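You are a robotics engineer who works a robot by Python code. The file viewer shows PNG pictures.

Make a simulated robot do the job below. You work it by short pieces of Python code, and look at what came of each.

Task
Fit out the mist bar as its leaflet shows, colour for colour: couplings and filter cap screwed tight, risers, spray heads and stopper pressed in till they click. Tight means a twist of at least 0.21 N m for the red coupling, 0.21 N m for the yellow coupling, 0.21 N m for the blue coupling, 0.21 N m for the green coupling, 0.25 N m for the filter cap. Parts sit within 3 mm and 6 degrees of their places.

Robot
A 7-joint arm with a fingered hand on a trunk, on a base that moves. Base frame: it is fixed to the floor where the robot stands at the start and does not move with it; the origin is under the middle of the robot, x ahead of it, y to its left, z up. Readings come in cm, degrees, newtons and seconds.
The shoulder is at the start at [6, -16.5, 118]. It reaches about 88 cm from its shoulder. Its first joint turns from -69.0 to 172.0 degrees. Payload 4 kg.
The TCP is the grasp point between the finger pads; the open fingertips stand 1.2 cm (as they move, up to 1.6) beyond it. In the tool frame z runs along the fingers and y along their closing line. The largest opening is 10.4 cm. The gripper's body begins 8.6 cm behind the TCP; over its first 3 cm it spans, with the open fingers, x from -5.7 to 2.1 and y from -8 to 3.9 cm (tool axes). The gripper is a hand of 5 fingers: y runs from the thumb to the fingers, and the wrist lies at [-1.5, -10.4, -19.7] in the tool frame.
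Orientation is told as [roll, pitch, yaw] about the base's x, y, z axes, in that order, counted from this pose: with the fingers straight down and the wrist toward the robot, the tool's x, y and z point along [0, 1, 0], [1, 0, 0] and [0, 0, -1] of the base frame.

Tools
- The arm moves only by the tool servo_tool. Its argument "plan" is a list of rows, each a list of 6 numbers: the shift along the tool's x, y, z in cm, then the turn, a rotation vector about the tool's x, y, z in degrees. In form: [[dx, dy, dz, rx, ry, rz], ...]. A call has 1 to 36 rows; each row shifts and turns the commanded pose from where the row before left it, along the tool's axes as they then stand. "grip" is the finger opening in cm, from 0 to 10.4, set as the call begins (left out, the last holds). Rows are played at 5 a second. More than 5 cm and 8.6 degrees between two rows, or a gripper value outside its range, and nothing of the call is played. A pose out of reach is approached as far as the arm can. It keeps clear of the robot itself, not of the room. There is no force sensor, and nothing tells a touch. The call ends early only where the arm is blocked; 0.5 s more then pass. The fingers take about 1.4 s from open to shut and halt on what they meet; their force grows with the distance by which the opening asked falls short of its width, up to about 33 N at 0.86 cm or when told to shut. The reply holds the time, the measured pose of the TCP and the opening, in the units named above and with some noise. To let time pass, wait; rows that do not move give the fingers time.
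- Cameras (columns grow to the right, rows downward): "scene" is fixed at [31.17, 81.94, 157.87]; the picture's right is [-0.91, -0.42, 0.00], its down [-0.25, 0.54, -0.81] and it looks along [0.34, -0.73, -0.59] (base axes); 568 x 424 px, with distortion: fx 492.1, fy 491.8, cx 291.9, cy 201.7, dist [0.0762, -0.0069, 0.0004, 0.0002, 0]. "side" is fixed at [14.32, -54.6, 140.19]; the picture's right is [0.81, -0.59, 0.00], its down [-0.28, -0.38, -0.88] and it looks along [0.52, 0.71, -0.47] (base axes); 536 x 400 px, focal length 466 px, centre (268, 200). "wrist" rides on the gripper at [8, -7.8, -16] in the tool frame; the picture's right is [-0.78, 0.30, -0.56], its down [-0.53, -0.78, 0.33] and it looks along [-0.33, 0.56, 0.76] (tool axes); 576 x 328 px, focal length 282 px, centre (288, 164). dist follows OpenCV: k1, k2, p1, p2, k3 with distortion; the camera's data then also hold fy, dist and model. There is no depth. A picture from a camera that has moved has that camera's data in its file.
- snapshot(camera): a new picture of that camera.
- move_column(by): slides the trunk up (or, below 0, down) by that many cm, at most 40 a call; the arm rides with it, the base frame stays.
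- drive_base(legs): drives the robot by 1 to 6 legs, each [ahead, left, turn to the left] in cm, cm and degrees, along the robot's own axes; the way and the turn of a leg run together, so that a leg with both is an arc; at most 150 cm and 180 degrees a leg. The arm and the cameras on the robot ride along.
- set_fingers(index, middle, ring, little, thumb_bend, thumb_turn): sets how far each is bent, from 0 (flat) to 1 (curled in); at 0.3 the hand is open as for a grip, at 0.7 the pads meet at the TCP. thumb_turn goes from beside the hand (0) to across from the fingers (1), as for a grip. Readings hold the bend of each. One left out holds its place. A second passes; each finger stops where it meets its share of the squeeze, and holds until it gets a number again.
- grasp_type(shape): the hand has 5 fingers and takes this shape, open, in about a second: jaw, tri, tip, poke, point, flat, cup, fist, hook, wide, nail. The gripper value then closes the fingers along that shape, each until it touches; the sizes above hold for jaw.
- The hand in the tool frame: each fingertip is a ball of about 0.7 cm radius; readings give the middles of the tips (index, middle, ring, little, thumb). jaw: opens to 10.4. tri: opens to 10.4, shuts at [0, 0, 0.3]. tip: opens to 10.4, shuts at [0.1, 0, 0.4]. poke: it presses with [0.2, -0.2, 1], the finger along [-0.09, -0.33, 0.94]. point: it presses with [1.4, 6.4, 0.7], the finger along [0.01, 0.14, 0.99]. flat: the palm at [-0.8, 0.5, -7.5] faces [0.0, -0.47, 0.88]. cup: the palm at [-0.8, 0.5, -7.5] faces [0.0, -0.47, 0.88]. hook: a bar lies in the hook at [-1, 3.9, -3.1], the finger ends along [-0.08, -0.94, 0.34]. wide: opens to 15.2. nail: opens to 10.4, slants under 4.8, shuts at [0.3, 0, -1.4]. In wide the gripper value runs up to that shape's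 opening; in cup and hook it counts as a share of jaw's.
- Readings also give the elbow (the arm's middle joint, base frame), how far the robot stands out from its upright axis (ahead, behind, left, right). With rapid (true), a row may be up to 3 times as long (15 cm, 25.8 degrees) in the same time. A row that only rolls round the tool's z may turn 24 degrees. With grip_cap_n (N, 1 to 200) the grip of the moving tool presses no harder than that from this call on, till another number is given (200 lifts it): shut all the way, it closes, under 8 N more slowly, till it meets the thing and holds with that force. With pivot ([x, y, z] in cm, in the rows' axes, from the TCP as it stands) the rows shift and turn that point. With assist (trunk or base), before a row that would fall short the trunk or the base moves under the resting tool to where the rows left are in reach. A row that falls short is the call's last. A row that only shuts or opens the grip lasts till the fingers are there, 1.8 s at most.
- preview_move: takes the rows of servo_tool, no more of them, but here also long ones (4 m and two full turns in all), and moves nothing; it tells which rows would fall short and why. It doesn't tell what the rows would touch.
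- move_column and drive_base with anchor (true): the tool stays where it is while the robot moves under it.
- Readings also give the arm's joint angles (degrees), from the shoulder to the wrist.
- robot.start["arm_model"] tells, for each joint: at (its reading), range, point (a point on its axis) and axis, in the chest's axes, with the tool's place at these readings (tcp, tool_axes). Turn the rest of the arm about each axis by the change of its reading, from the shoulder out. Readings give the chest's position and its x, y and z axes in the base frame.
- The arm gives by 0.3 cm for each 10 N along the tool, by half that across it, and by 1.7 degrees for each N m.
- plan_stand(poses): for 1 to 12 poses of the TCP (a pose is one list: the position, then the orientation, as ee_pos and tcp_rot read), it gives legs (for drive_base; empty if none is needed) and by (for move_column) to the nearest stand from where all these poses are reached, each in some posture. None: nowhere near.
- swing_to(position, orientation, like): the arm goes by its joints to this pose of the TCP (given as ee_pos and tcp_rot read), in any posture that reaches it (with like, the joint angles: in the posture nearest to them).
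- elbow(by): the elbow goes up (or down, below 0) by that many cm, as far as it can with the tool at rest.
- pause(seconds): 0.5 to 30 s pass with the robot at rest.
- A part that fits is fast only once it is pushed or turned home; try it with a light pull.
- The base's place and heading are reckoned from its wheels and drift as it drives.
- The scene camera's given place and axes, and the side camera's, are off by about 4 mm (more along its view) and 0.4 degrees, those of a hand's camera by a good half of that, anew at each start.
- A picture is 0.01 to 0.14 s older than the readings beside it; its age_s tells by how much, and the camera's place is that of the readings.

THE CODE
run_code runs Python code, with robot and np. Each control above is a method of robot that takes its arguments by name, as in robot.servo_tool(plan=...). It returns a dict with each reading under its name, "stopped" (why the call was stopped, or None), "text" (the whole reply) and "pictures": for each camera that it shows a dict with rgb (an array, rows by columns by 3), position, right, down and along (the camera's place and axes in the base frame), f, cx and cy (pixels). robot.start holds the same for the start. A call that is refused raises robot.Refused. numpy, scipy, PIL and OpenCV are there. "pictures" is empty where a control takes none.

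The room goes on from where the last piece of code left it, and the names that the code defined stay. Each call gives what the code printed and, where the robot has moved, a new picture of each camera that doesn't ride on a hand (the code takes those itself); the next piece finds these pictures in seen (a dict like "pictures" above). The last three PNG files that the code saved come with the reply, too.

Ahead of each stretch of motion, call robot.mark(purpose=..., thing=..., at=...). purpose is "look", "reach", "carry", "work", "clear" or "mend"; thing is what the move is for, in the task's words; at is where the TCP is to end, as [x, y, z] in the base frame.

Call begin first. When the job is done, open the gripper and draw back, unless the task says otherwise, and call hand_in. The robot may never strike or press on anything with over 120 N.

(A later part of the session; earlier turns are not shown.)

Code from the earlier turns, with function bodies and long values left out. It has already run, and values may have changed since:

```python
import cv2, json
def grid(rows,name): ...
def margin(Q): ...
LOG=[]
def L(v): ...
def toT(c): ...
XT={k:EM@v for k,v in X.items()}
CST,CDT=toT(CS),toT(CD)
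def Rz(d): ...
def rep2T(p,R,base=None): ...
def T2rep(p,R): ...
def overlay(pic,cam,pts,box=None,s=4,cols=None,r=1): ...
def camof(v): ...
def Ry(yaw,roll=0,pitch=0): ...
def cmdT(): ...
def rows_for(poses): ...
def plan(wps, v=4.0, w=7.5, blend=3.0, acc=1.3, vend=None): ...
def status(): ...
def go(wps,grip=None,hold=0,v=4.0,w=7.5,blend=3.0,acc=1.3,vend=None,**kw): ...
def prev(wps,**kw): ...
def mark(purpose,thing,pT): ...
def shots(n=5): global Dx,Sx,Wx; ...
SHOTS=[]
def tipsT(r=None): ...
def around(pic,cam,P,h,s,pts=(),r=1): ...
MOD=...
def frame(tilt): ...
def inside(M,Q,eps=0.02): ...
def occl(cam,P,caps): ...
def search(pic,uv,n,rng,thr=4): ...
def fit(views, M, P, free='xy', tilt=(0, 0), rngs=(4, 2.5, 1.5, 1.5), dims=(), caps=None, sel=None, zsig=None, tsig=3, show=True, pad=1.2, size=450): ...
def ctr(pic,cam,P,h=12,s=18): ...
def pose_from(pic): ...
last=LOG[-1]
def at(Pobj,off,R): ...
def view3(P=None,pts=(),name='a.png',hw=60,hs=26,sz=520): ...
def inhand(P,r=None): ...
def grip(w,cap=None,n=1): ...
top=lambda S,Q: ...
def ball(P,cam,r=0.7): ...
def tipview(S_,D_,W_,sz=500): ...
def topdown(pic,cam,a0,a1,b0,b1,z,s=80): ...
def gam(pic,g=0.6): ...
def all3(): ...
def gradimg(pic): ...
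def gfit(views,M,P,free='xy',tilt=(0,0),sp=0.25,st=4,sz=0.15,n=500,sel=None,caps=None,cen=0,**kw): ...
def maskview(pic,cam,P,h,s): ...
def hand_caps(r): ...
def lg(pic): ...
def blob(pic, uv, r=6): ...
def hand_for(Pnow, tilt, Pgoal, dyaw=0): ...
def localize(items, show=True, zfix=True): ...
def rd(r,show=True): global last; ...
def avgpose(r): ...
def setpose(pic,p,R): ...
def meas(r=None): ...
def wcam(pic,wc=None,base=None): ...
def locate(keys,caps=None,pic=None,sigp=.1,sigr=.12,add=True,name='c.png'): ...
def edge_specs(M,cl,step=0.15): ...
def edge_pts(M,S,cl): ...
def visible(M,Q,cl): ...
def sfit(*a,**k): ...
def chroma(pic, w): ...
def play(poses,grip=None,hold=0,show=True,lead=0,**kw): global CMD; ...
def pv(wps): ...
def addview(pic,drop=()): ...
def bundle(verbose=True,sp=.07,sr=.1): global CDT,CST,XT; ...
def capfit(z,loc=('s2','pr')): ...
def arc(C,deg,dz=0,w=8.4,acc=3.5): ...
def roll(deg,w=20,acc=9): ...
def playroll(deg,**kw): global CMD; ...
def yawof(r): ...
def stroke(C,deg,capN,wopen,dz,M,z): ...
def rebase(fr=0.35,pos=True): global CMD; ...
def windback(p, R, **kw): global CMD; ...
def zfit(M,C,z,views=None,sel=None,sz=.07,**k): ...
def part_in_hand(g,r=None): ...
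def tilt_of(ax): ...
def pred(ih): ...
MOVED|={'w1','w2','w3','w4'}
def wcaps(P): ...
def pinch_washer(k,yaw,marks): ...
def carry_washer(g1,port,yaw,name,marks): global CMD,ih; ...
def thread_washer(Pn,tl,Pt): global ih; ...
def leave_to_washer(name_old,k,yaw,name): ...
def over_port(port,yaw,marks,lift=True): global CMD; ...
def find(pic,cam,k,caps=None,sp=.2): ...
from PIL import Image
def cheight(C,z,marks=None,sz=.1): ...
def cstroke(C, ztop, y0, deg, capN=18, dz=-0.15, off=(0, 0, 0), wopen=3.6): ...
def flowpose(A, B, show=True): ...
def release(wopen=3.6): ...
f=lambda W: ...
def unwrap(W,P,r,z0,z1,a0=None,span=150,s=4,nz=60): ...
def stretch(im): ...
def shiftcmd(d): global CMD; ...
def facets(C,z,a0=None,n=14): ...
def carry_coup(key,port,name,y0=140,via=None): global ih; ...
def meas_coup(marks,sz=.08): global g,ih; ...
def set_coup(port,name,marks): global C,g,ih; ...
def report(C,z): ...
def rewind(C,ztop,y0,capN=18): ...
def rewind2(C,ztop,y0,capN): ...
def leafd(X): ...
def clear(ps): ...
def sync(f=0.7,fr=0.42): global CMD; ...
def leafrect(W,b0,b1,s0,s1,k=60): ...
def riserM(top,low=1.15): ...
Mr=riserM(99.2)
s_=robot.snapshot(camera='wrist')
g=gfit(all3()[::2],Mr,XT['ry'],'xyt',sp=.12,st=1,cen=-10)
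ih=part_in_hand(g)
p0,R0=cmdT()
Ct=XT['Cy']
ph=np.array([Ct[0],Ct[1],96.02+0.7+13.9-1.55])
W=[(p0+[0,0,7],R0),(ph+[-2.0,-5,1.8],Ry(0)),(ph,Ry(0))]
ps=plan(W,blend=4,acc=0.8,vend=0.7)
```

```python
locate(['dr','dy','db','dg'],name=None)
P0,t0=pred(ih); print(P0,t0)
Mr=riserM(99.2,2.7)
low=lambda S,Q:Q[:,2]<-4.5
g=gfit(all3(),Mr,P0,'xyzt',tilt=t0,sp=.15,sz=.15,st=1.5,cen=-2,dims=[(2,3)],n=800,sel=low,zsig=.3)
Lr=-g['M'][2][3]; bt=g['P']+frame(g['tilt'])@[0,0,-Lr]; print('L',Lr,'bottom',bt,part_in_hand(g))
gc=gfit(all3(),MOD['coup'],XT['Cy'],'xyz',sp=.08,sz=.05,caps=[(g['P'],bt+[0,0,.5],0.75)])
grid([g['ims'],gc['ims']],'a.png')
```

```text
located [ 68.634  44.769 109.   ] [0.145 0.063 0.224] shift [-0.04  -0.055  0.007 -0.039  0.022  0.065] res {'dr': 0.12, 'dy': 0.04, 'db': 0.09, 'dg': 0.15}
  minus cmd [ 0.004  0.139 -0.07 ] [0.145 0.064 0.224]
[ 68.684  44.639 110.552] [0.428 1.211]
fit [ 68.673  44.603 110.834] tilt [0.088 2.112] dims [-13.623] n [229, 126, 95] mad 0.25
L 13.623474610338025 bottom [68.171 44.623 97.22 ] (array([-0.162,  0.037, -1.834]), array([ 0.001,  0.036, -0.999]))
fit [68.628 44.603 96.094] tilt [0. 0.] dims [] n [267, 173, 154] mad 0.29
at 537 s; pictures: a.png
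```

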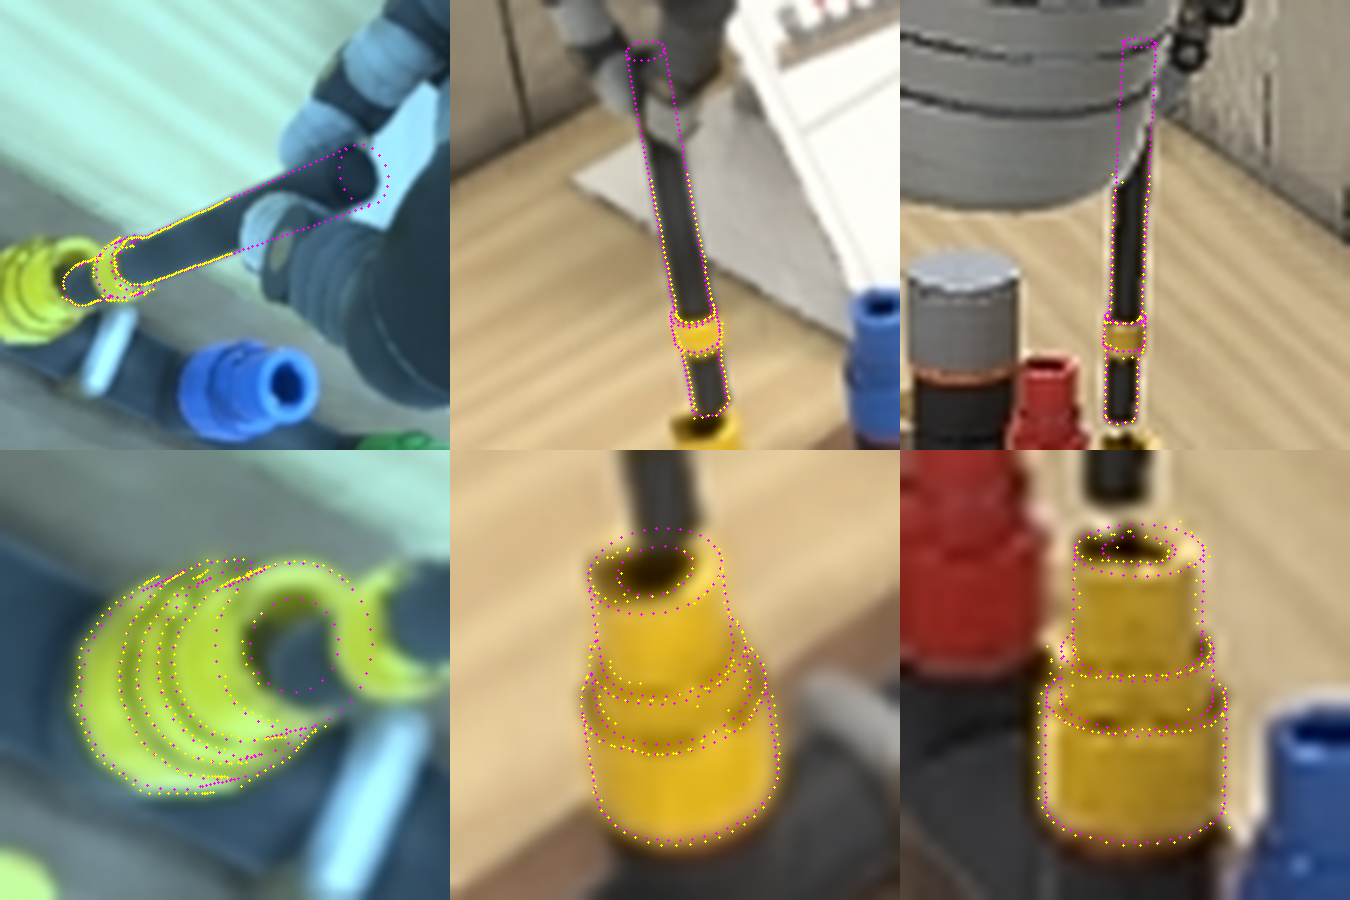

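```python
Mr=[tuple(m) for m in g['M']]; ih=part_in_hand(g); Cc=np.array([68.63,44.61,96.05])
def align(g,Lr,Cc,gap,k=1.0):
    rebase()
    p1,R1=hand_for(g['P'],g['tilt'],[Cc[0],Cc[1],Cc[2]+gap+Lr]); return p1,R1@meas()[1].T@cmdT()[1]
def meas_riser(marks,Mr,sp=.1,sz=.1,st=.7,zlow=None,name='a.png'):
    global g,ih
    shots(6); locate(marks,name=None); P0,t0=pred(ih); Lr=-Mr[2][3]
    sel=lambda S,Q:(Q[:,2]<-min(4.5,-Mr[0][3]-0.1))&((P0[2]+Q[:,2])>(zlow or 0))
    g=gfit(all3(),Mr,P0,'xyzt',tilt=t0,sp=sp,sz=sz,st=st,cen=-2,n=500,sel=sel,zsig=.3)
    bt=g['P']+frame(g['tilt'])@[0,0,-Lr]; print('bottom',bt,'collar bottom z %.2f'%(g['P'][2]+Mr[1][3]),part_in_hand(g)); grid([g['ims']],name); return bt
p1,R1=align(g,Lr,Cc,0.3)
go([(p1,R1)],v=0.5,w=1.0,acc=0.3)
bt=meas_riser(['dr','dy','db','dg'],Mr)
view3(np.array([68.63,44.63,96.5]),name='b.png',hw=25,hs=18)
```

```text
t 538.2 T [ 68.689  44.837 108.2  ] [-0.199 -2.179  0.187] err [0.031 0.064 0.061] [-0.159 -0.09   0.101] w 0.99 stop None 
 q [72.2, 33.5, -77.7, 117.0, 39.0, -91.0, 77.1] chest z 131.86 tips [[0.04, 0.89, 0.33], [-0.84, -0.31, -5.9], [0.12, -1.02, 0.24]]
located [ 68.62   44.777 108.178] [-0.226 -2.149  0.209] shift [-0.069 -0.059 -0.022 -0.027  0.029  0.02 ] res {'dr': 0.15, 'dy': 0.12, 'db': 0.15, 'dg': 0.04}
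  minus cmd [-0.038  0.004  0.039] [-0.186 -0.061  0.122]
fit [ 68.643  44.647 109.859] tilt [-0.643  0.212] dims [] n [226, 125, 98] mad 0.17
bottom [68.592 44.494 96.237] collar bottom z 99.01 (array([-0.137,  0.085, -1.678]), array([ 0.007,  0.041, -0.999]))
at 538 s; pictures: scene, side, a.png, b.png
```

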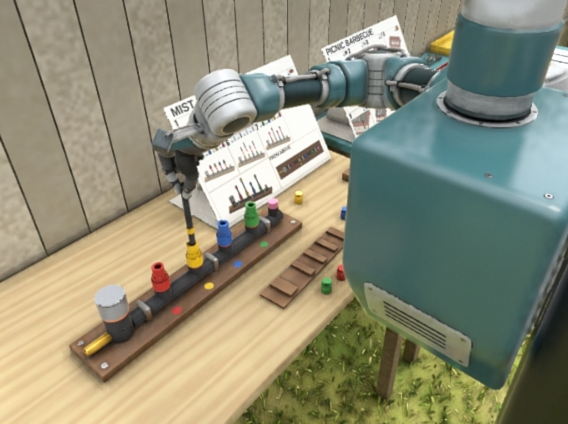

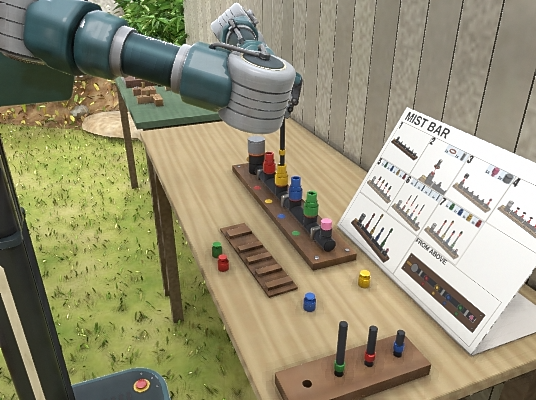

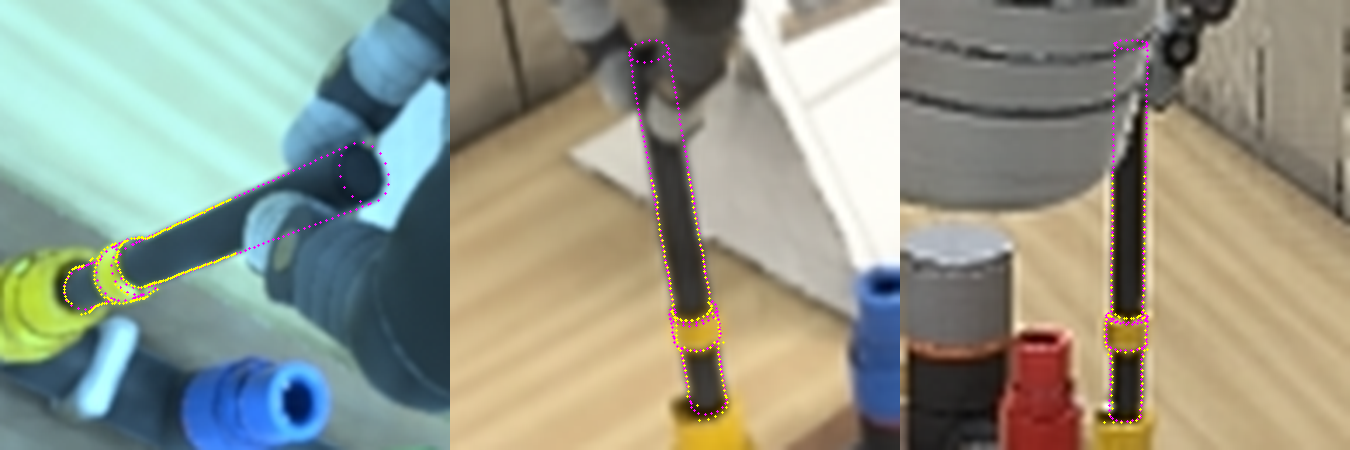

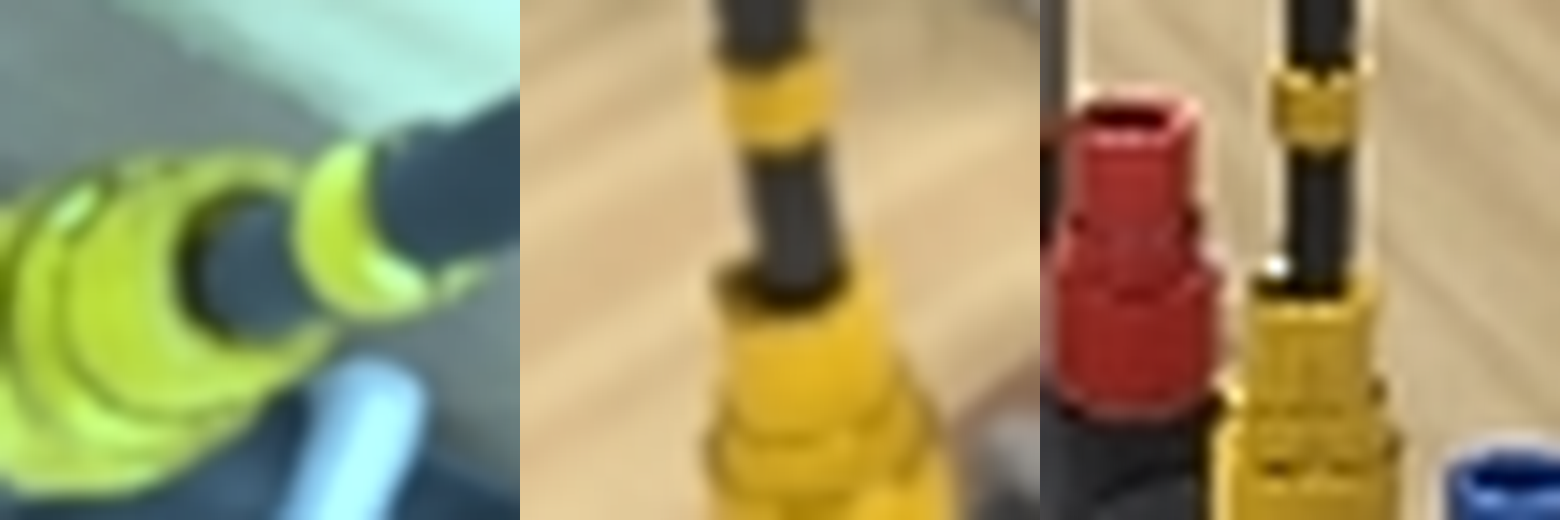

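```python
ih=part_in_hand(g); rebase()
p,R=cmdT(); d=np.array([Cc[0]-bt[0],Cc[1]-bt[1],0])*0.8
mark('work','yellow riser',p+d-[0,0,2.6])
zb0=bt[2]; z0=p[2]
go([(p+d-[0,0,0.15],R),(p+d-[0,0,1.8],R)],v=0.5,acc=0.25,blend=0.1)
bt=meas_riser(['dr','dy','db','dg'],Mr,zlow=96.3); print('commanded bottom %.2f'%(zb0+cmdT()[0][2]-z0))
```

```text
t 539.7 T [ 68.718  44.933 106.339] [-0.167 -2.169  0.205] err [ 0.068  0.063 -0.039] [-0.062 -0.059  0.077] w 0.99 stop None 
 q [70.3, 33.4, -78.8, 116.4, 36.7, -89.6, 77.6] chest z 131.86 tips [[0.04, 0.89, 0.33], [-0.84, -0.31, -5.9], [0.12, -1.02, 0.24]]
located [ 68.655  44.848 106.336] [-0.207 -2.142  0.262] shift [-0.063 -0.085 -0.003 -0.041  0.026  0.056] res {'dr': 0.14, 'dy': 0.06, 'db': 0.09, 'dg': 0.11}
  minus cmd [ 0.005 -0.022 -0.042] [-0.102 -0.032  0.133]
fit [ 68.748  44.674 108.232] tilt [-0.198  0.668] dims [] n [174, 96, 76] mad 0.16
bottom [68.589 44.627 94.609] collar bottom z 97.38 (array([-0.181,  0.163, -1.89 ]), array([-0.   ,  0.049, -0.999]))
commanded bottom 94.44
at 540 s; pictures: scene, side, a.png
```

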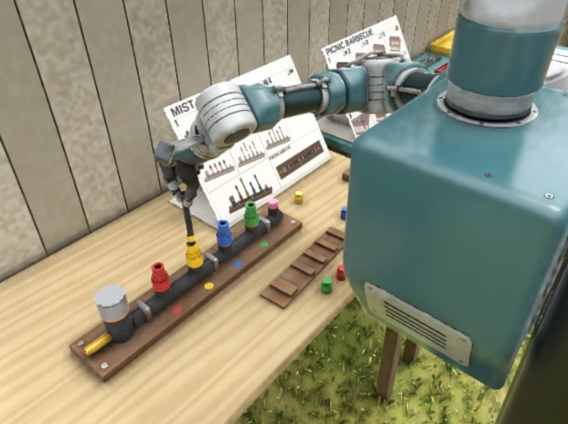

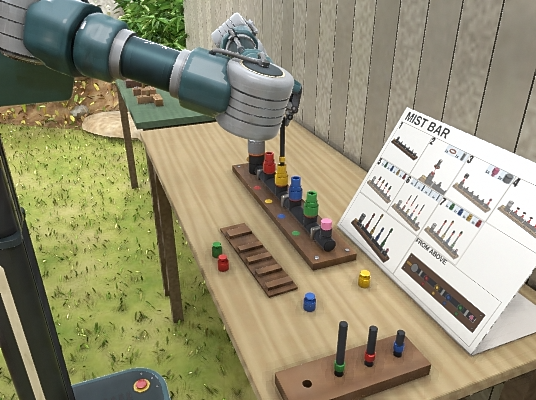

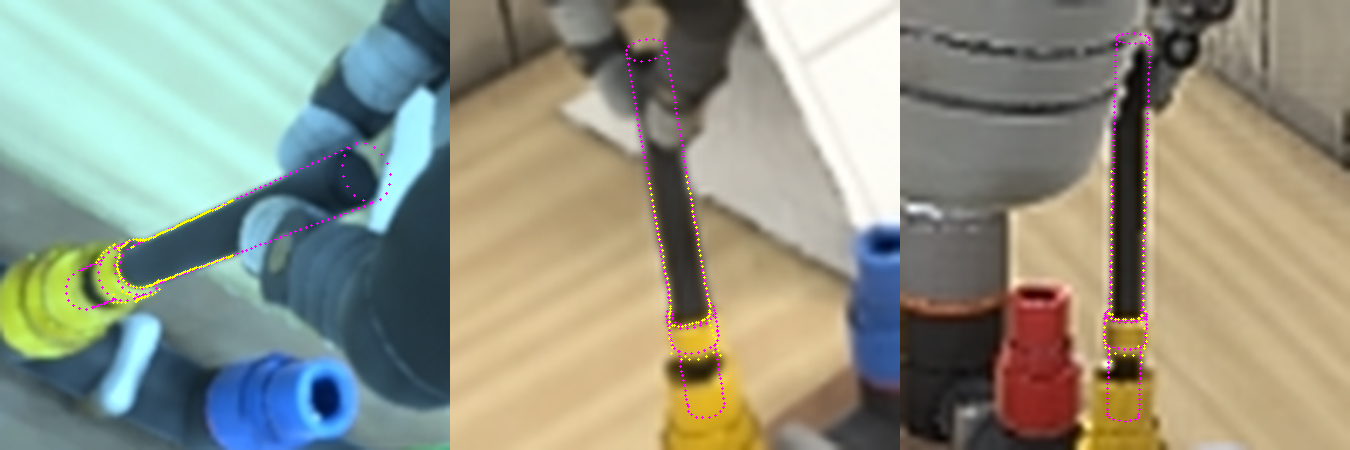

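```python
Wref=Wx
def topcrop(W): return cv2.resize(W['rgb'][190:250,215:315],None,fx=6,fy=6,interpolation=cv2.INTER_CUBIC)
p,R=cmdT(); go([(p-[0,0,0.9],R)],v=0.35,acc=0.2)
bt=meas_riser(['dr','dy','db','dg'],Mr,zlow=96.3,sz=.2); print('commanded bottom %.2f'%(zb0+cmdT()[0][2]-z0))
Image.fromarray(np.hstack([gam(topcrop(Wref)),gam(topcrop(Wx))]) if False else np.hstack([topcrop(Wref),topcrop(Wx)])).save('c.png')
view3(np.array([68.63,44.63,96.5]),name='b.png',hw=25,hs=18)
```

```text
t 540.8 T [ 68.747  44.843 106.166] [-0.108 -2.575  0.211] err [ 0.096 -0.027  0.688] [-0.002 -0.464  0.085] w 0.99 stop None 
 q [70.8, 33.6, -79.9, 116.0, 36.4, -88.5, 78.1] chest z 131.92 tips [[0.04, 0.89, 0.33], [-0.84, -0.31, -5.9], [0.12, -1.02, 0.24]]
located [ 68.651  44.804 106.111] [-0.107 -2.545  0.23 ] shift [-0.096 -0.04  -0.055  0.     0.03   0.019] res {'dr': 0.15, 'dy': 0.14, 'db': 0.04, 'dg': 0.1}
  minus cmd [ 0.    -0.067  0.633] [-0.001 -0.435  0.105]
fit [ 68.752  44.614 108.022] tilt [0.051 0.783] dims [] n [173, 96, 75] mad 0.16
bottom [68.566 44.626 94.4  ] collar bottom z 97.17 (array([-0.194,  0.185, -1.904]), array([-0.003,  0.058, -0.998]))
commanded bottom 93.54
at 541 s; pictures: scene, side, a.png, c.png, b.png
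```

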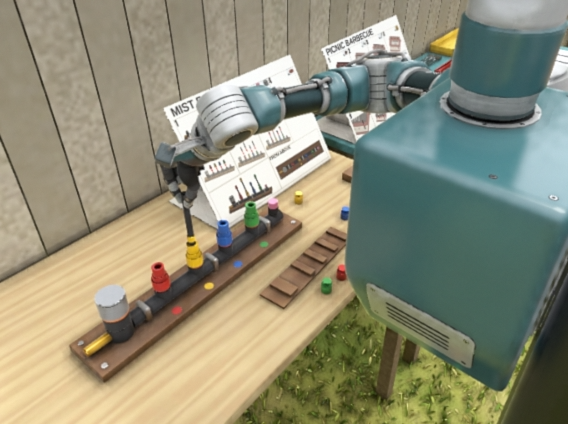

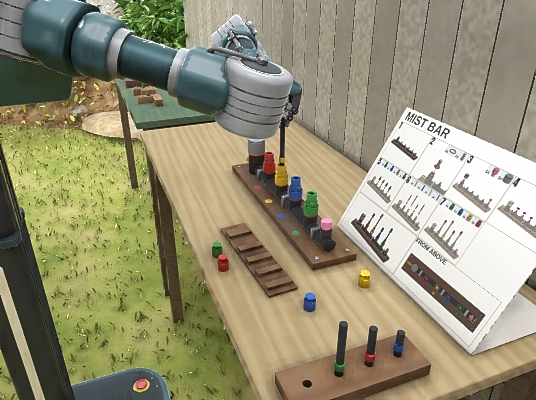

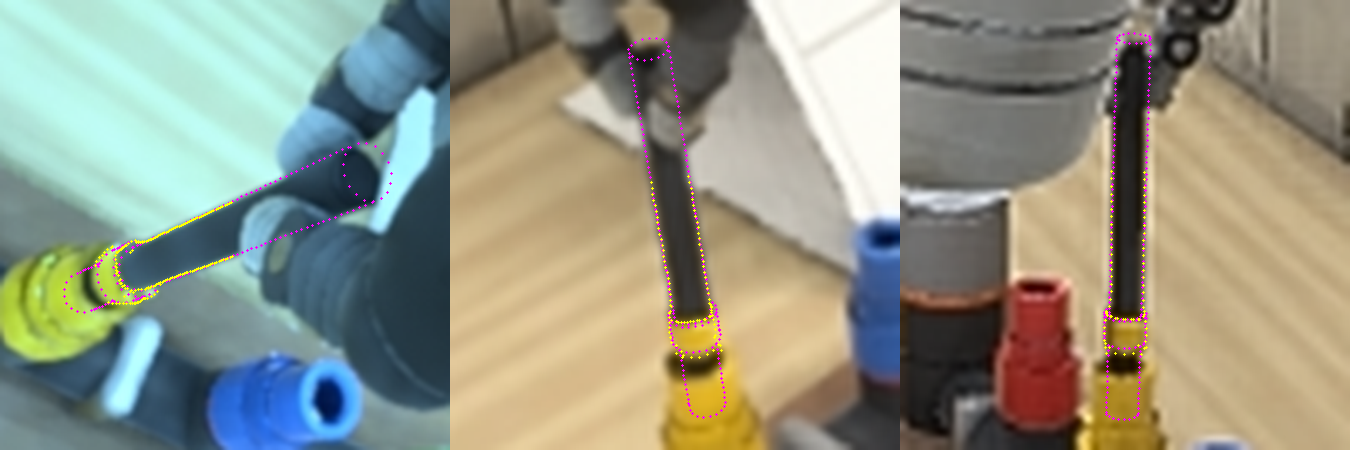

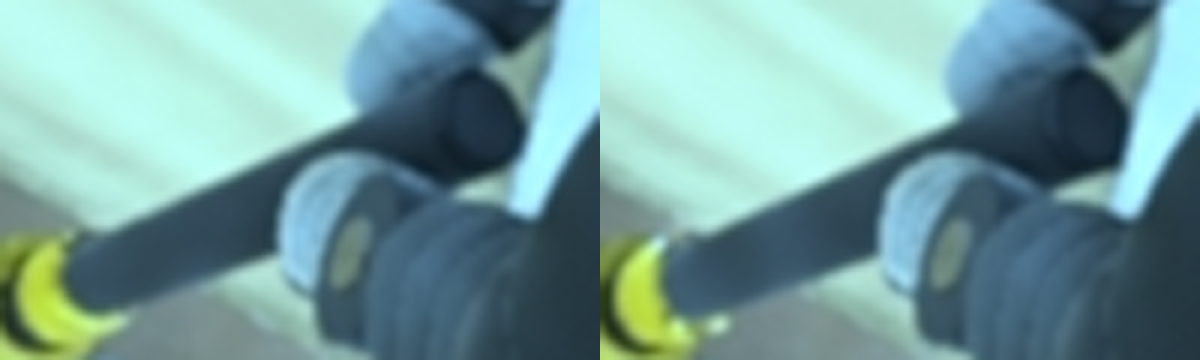

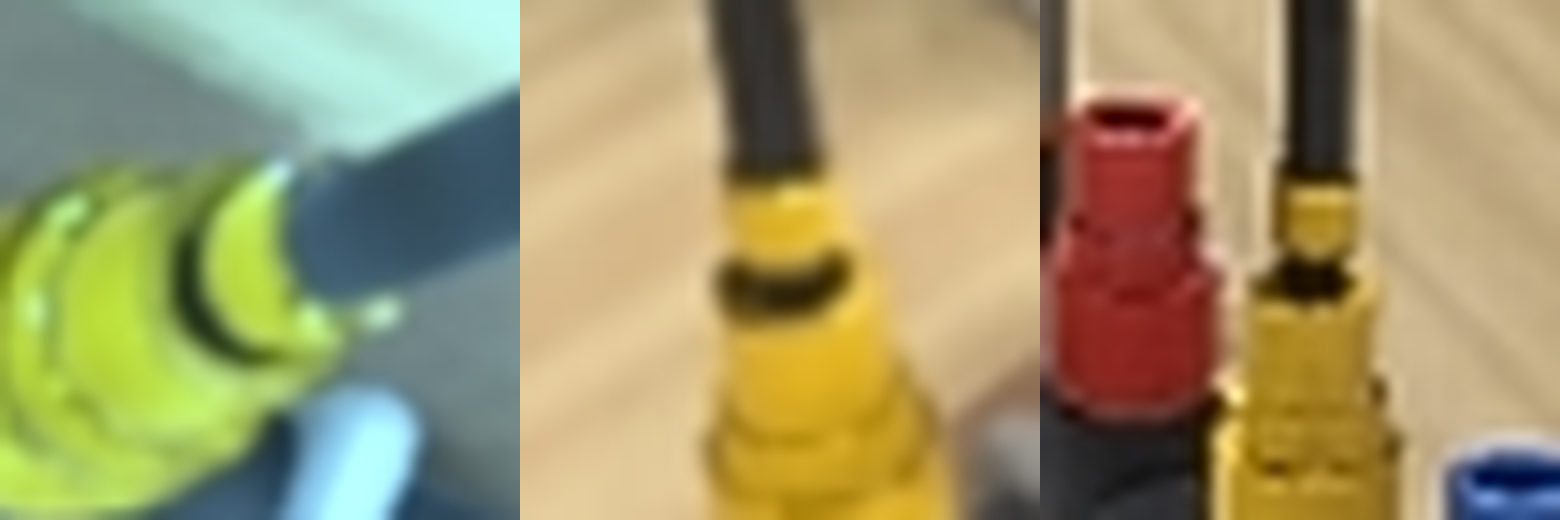

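```python
def collar_shift(A,B,cam,P,h=7):
    # vertical shift (cm) of the patch around P between two fixed-camera pictures
    uv=cam.proj(np.array([P,P+[0,0,1.]])); d=uv[1]-uv[0]; c=uv[0]; out=[]
    ts=np.arange(-0.8,0.8,0.02)
    def patch(I,t):
        gx,gy=np.meshgrid(np.linspace(-2.5,2.5,11),np.linspace(-h/2,h/2,2*h+1))
        return cv2.remap(I['fl'].astype(np.float32),(c[0]+t*d[0]+gx).astype(np.float32),(c[1]+t*d[1]+gy).astype(np.float32),cv2.INTER_CUBIC)
    a=patch(A,0); a=(a-a.mean())/a.std()
    e=[np.mean((a-(lambda b:(b-b.mean())/b.std())(patch(B,t)))**2) for t in ts]
    return ts[int(np.argmin(e))],min(e)
Sp,Dp=Sx,Dx; zp=meas()[0][2]
p,R=cmdT(); go([(np.r_[p[:2],zp+0.27],R)],v=0.4,acc=0.25)
shots(8); locate(['dr','dy','db','dg'],name=None)
Pc_=np.array([Cc[0],Cc[1],97.9])
print('collar rose',collar_shift(Sp,Sx,CST,Pc_),collar_shift(Dp,Dx,CDT,Pc_),'hand rose %.2f'%(meas()[0][2]-zp))
view3(np.array([68.63,44.63,96.5]),name='b.png',hw=25,hs=18)
```

```text
t 541.9 T [ 68.627  44.737 106.239] [-0.221 -1.983  0.12 ] err [-0.023 -0.134 -0.142] [-0.116  0.127 -0.009] w 0.95 stop None 
 q [71.0, 33.4, -79.6, 116.2, 37.1, -89.2, 78.0] chest z 131.77 tips [[0.04, 0.89, 0.33], [-0.84, -0.31, -5.9], [0.12, -1.02, 0.24]]
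located [ 68.666  44.801 106.233] [-0.206 -2.001  0.198] shift [ 0.039  0.064 -0.006  0.015 -0.018  0.079] res {'dr': 0.12, 'dy': 0.05, 'db': 0.11, 'dg': 0.13}
  minus cmd [ 0.016 -0.069 -0.148] [-0.101  0.109  0.069]
collar rose (np.float64(-0.05999999999999939), np.float32(0.011158997)) (np.float64(-0.01999999999999935), np.float32(0.023980927)) hand rose 0.12
at 542 s; pictures: scene, side, b.png
```

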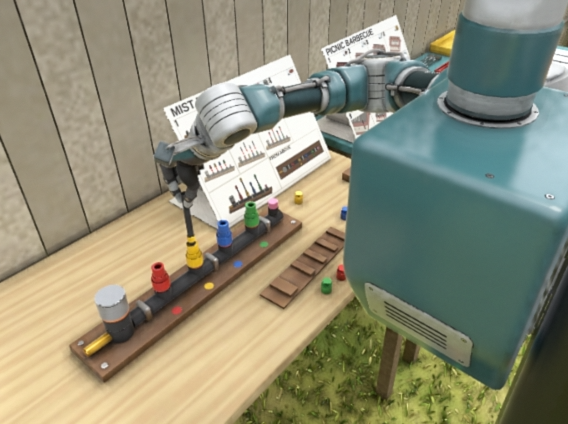

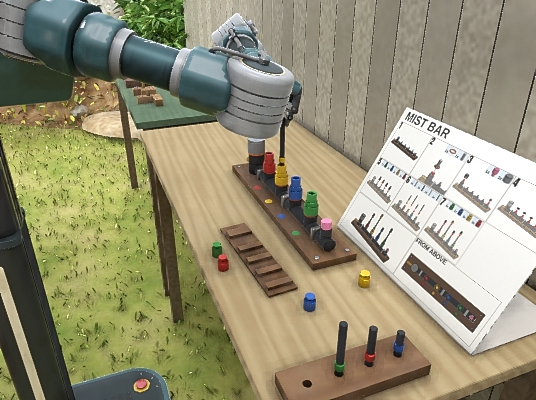

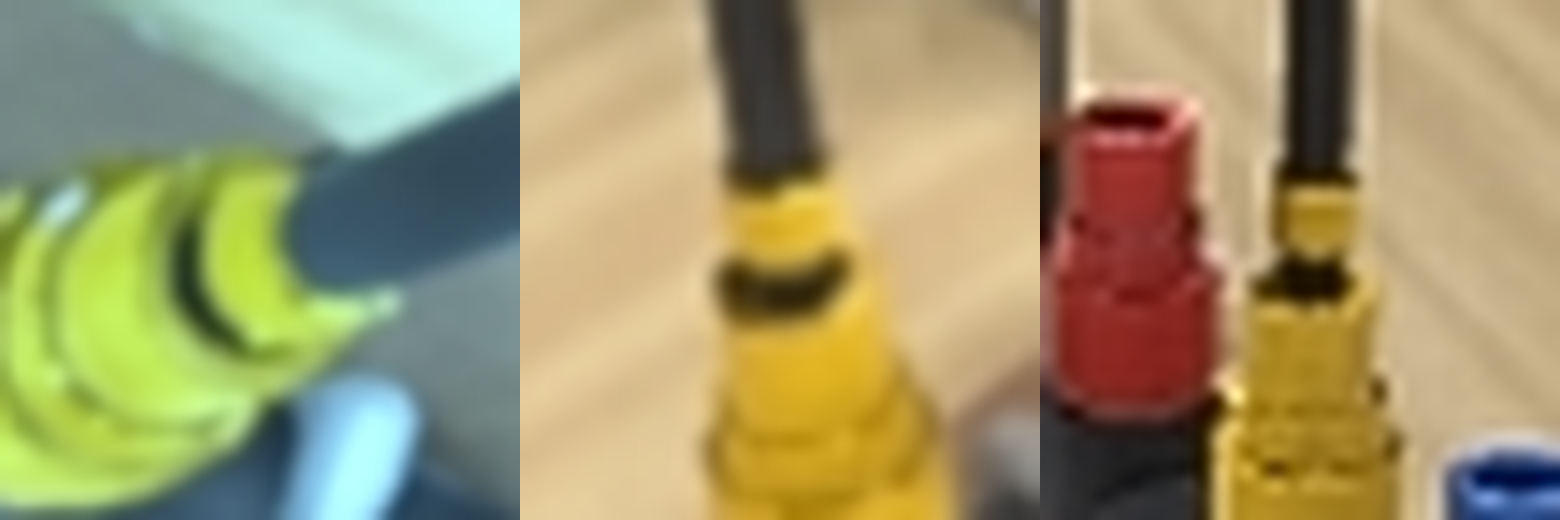

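```python
print('first insertion vs pressed',collar_shift(Sp,SHOTS[-3][0],CST,Pc_),collar_shift(Dp,SHOTS[-3][1],CDT,Pc_))
p,R=cmdT(); go([(p+[0,0,0.55],R)],v=0.25,acc=0.2,grip=0,grip_cap_n=4)
shots(8); locate(['dr','dy','db','dg'],name=None)
print('collar rose',collar_shift(Sp,Sx,CST,Pc_),collar_shift(Dp,Dx,CDT,Pc_),'hand rose %.2f'%(meas()[0][2]-zp))
Image.fromarray(np.hstack([topcrop(Wref),topcrop(Wx)])).save('c.png')
```

```text
first insertion vs pressed (np.float64(0.1400000000000008), np.float32(0.020649118)) (np.float64(0.24000000000000088), np.float32(0.07933299))
t 543.1 T [ 68.775  44.994 106.957] [-0.126 -2.176  0.225] err [0.124 0.123 0.026] [-0.021 -0.066  0.099] w 1.04 stop None 
 q [71.5, 33.4, -79.1, 116.5, 37.6, -89.6, 77.9] chest z 131.87 tips [[0.04, 0.89, 0.33], [-0.71, -0.28, -5.74], [0.25, -0.95, 0.22]]
located [ 68.705  45.01  106.907] [-0.117 -2.151  0.361] shift [-0.07   0.016 -0.05   0.009  0.025  0.137] res {'dr': 0.23, 'dy': 0.05, 'db': 0.12, 'dg': 0.24}
  minus cmd [ 0.054  0.14  -0.024] [-0.012 -0.041  0.236]
collar rose (np.float64(6.661338147750939e-16), np.float32(0.0032127656)) (np.float64(6.661338147750939e-16), np.float32(0.13313976)) hand rose 0.80
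at 543 s; pictures: scene, side, c.png
```

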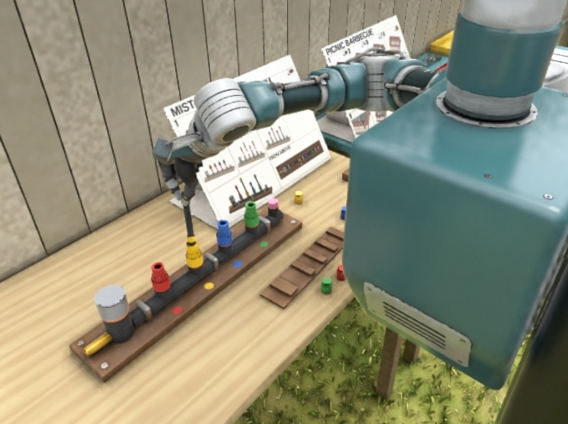

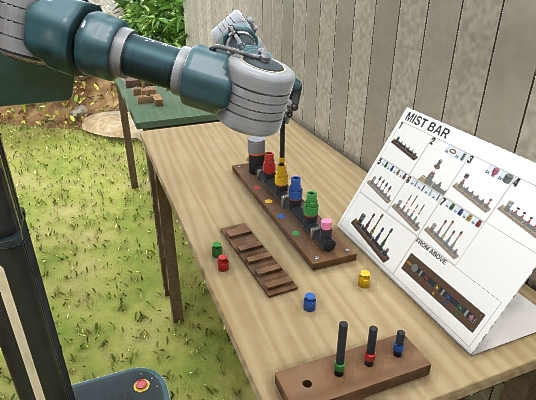

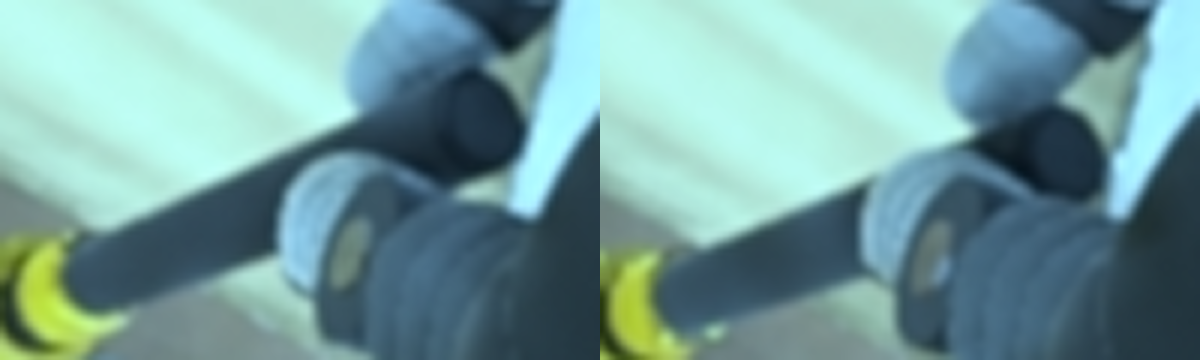

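```python
XT['Ry']=np.array([68.63,44.62,107.85]); sync(0.5,0.4)
p0,R0=cmdT(); hv=XT['rg']+[0,0,2.0]
mark('reach','green riser',XT['rg']-[0,0,1.5])
go([(p0+[0,0,4.5],R0),(hv+[0.5,2,3.5],Ry(0)),(hv,Ry(0))],grip=2.8,lead=1,blend=4,vend=0.8)
print(last['bend'])
shots(6); locate(['hb','hy'],name=None)
g=gfit(all3()[:1],riserM(96.7),XT['rg'],'xy',sp=.12); print(inhand(g['P']))
grid([g['ims']],'a.png'); view3(name='b.png',hs=30)
```

```text
t 549.2 T [54.662 -8.806 98.804] [-0.189  0.053 -0.135] err [-0.198 -0.006  0.104] [-0.189  0.053 -0.135] w 3.06 stop None 
 q [56.1, 103.0, -87.3, 96.1, 106.7, -22.7, -17.8] chest z 131.87 tips [[0.0, 2.1, 0.39], [-0.95, -0.46, -4.75], [0.03, -2.13, 0.2]]
[0.59, 0.93, 0.95, 0.96, 0.58, 1.0]
located [54.638 -8.798 98.747] [-0.212  0.086 -0.1  ] shift [-0.024  0.007 -0.057 -0.023  0.033  0.035] res {'hb': 0.08, 'hy': 0.14}
  minus cmd [-0.222  0.002  0.047] [-0.212  0.086 -0.1  ]
fit [54.81  -8.757 96.7  ] tilt [0. 0.] dims [] n [278] mad 0.14
[0.05  0.175 2.047]
at 549 s; pictures: scene, side, a.png, b.png
```

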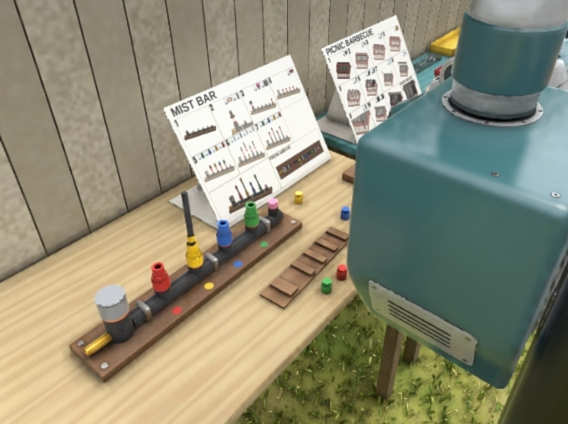

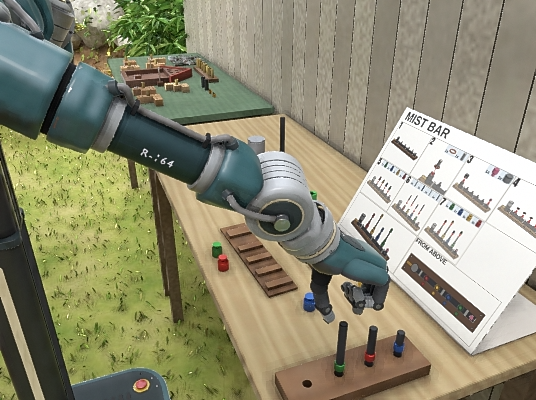

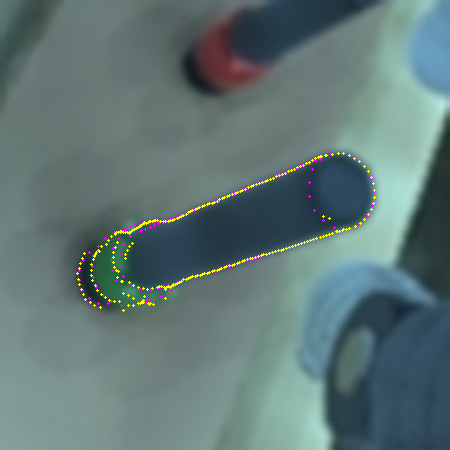

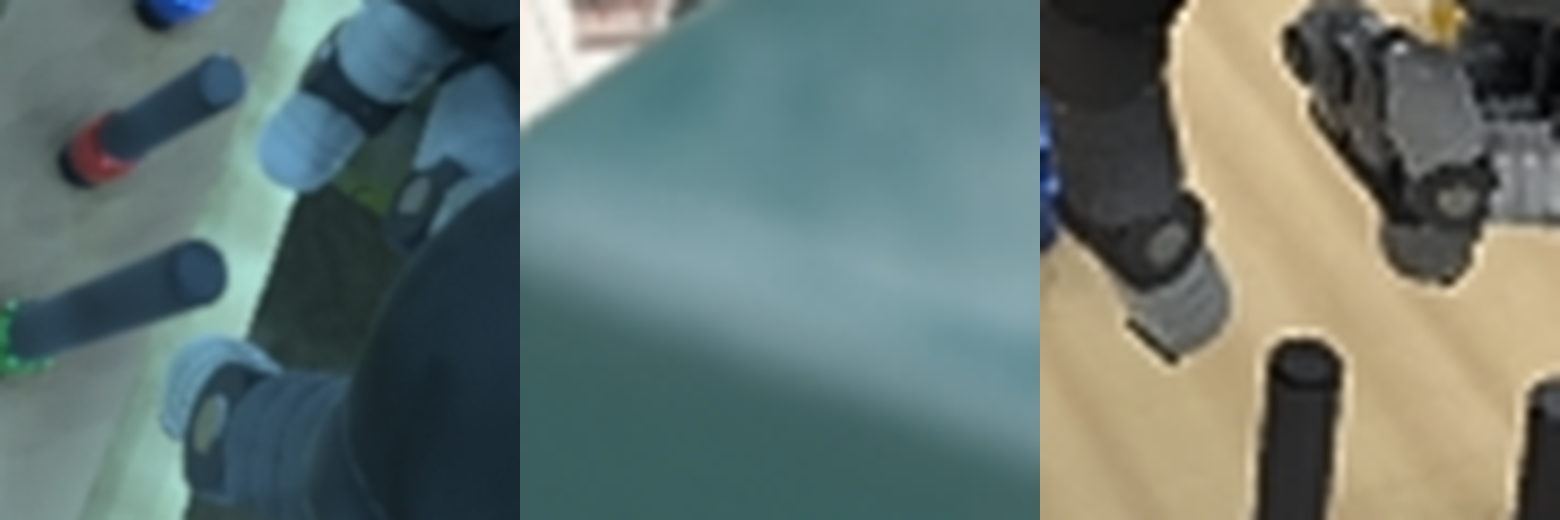

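```python
def pick_riser(key,name,Pfit=None,zoff=-1.5):
    global g,ih,Mr
    rebase(); top=XT[key][2]; P=XT[key] if Pfit is None else np.r_[(Pfit[:2]+XT[key][:2])/2,top]
    pg_=at(P,[0.03,0.0,zoff],Ry(0)); go([(pg_,Ry(0))],v=1.2,acc=0.5)
    grip(0,22); print(last['bend'])
    shots(5); Mr=riserM(top)
    g=gfit(all3()[::2],Mr,XT[key],'xyt',sp=.12,st=1,cen=-(top-88)); ih=part_in_hand(g); print(ih); MOVED.add(key)
    grid([g['ims']],'c.png'); Mr=riserM(top,2.77)
def carry_riser(key,ck,name,via=None):
    global Cc,Lr
    Cc=XT[ck].copy(); Cc[2]=96.03; Lr=-Mr[2][3]; p0,R0=cmdT()
    ph=np.array([Cc[0],Cc[1],Cc[2]+0.55+Lr+ih[0][2]]); mark('carry',name,ph-[0,0,2.3])
    W=[(p0+[0,0,7],R0)]+(via or [])+[(ph+[-2.0,-2.5,1.8],Ry(0)),(ph,Ry(0))]
    play(plan(W,blend=4,acc=0.8,vend=0.7))
pick_riser('rg','green riser',g['P'])
```

```text
t 550.4 T [54.981 -8.928 95.041] [-0.118  0.103 -0.133] err [ 0.145 -0.12  -0.159] [-0.118  0.103 -0.133] w 3.06 stop None 
 q [55.0, 99.3, -91.3, 92.9, 109.6, -17.8, -21.1] chest z 131.87 tips [[0.0, 2.1, 0.39], [-0.95, -0.46, -4.75], [0.03, -2.13, 0.2]]
t 552.3 T [55.    -8.917 95.061] [-0.124  0.025 -0.135] err [ 0.165 -0.108 -0.139] [-0.124  0.025 -0.135] w 0.78 stop None 
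 q [55.0, 99.3, -91.3, 92.9, 109.6, -17.7, -21.1] chest z 131.87 tips [[0.11, 0.67, 0.26], [-0.88, -0.32, -5.18], [-0.23, -1.28, 0.26]]
[0.7, 0.96, 0.98, 1.0, 0.65, 1.0]
fit [54.781 -8.757 96.697] tilt [-0.8   -0.165] dims [] n [242, 145] mad 0.21
(array([ 0.156, -0.22 , -1.636]), array([ 0.012, -0.003, -1.   ]))
at 552 s; pictures: scene, side, c.png
```

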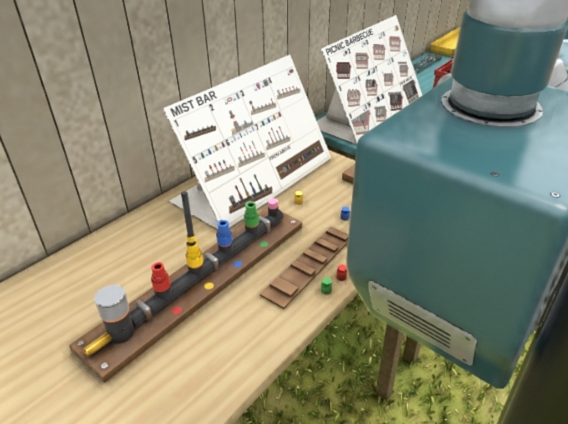

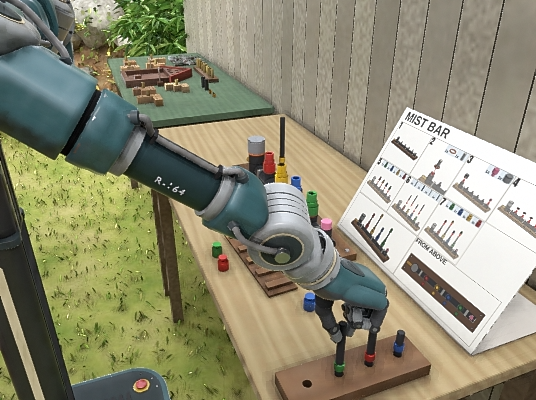

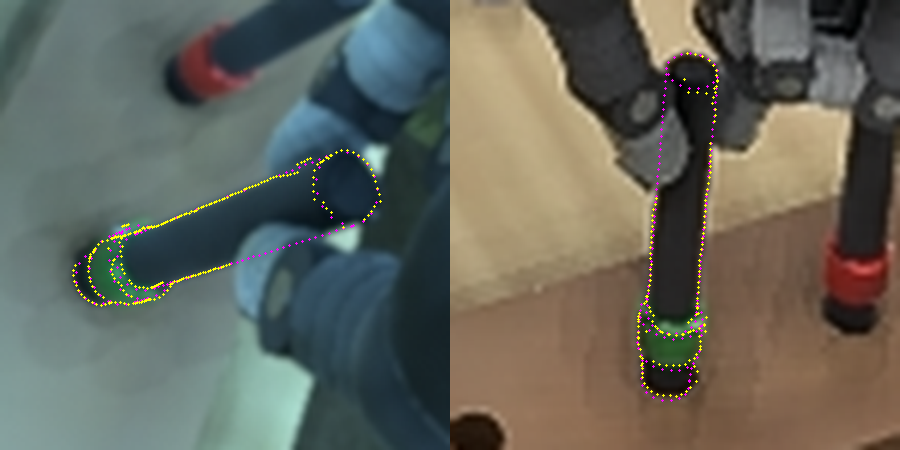

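```python
carry_riser('rg','Cg','green riser')
bt=meas_riser(['dy','db','dg'],Mr,sp=.15,sz=.12,st=1.5)
gc=gfit(all3(),MOD['coup'],XT['Cg'],'xyz',sp=.08,sz=.05,caps=hand_caps(last)+[(g['P'],bt+[0,0,.5],0.75)])
grid([g['ims'],gc['ims']],'a.png')
Image.fromarray(np.uint8(Wx['rgb'])).resize((1152,656),Image.LANCZOS).save('w.png')
```

```text
t 556.7 T [ 68.832  28.722 106.125] [ 0.093 -0.141 -0.089] err [0.192 0.092 0.062] [ 0.093 -0.141 -0.089] w 0.87 stop None 
 q [67.4, 59.6, -73.9, 120.1, 45.9, -73.8, 62.5] chest z 131.71 tips [[0.11, 0.83, 0.45], [-0.84, -0.16, -5.89], [0.03, -1.27, 0.19]]
located [ 68.758  28.663 106.117] [ 0.066 -0.113 -0.084] shift [-0.074 -0.059 -0.009 -0.026  0.029  0.005] res {'dy': 0.02, 'db': 0.05, 'dg': 0.04}
  minus cmd [0.118 0.033 0.053] [ 0.066 -0.113 -0.084]
fit [ 68.659  28.838 107.885] tilt [-0.131  1.947] dims [] n [185, 87, 93] mad 0.29
bottom [68.281 28.813 96.771] collar bottom z 99.53 (array([ 0.177, -0.095, -1.768]), array([ 0.003,  0.036, -0.999]))
fit [68.616 28.589 96.057] tilt [0. 0.] dims [] n [305, 154, 169] mad 0.29
at 557 s; pictures: scene, side, a.png, w.png
```

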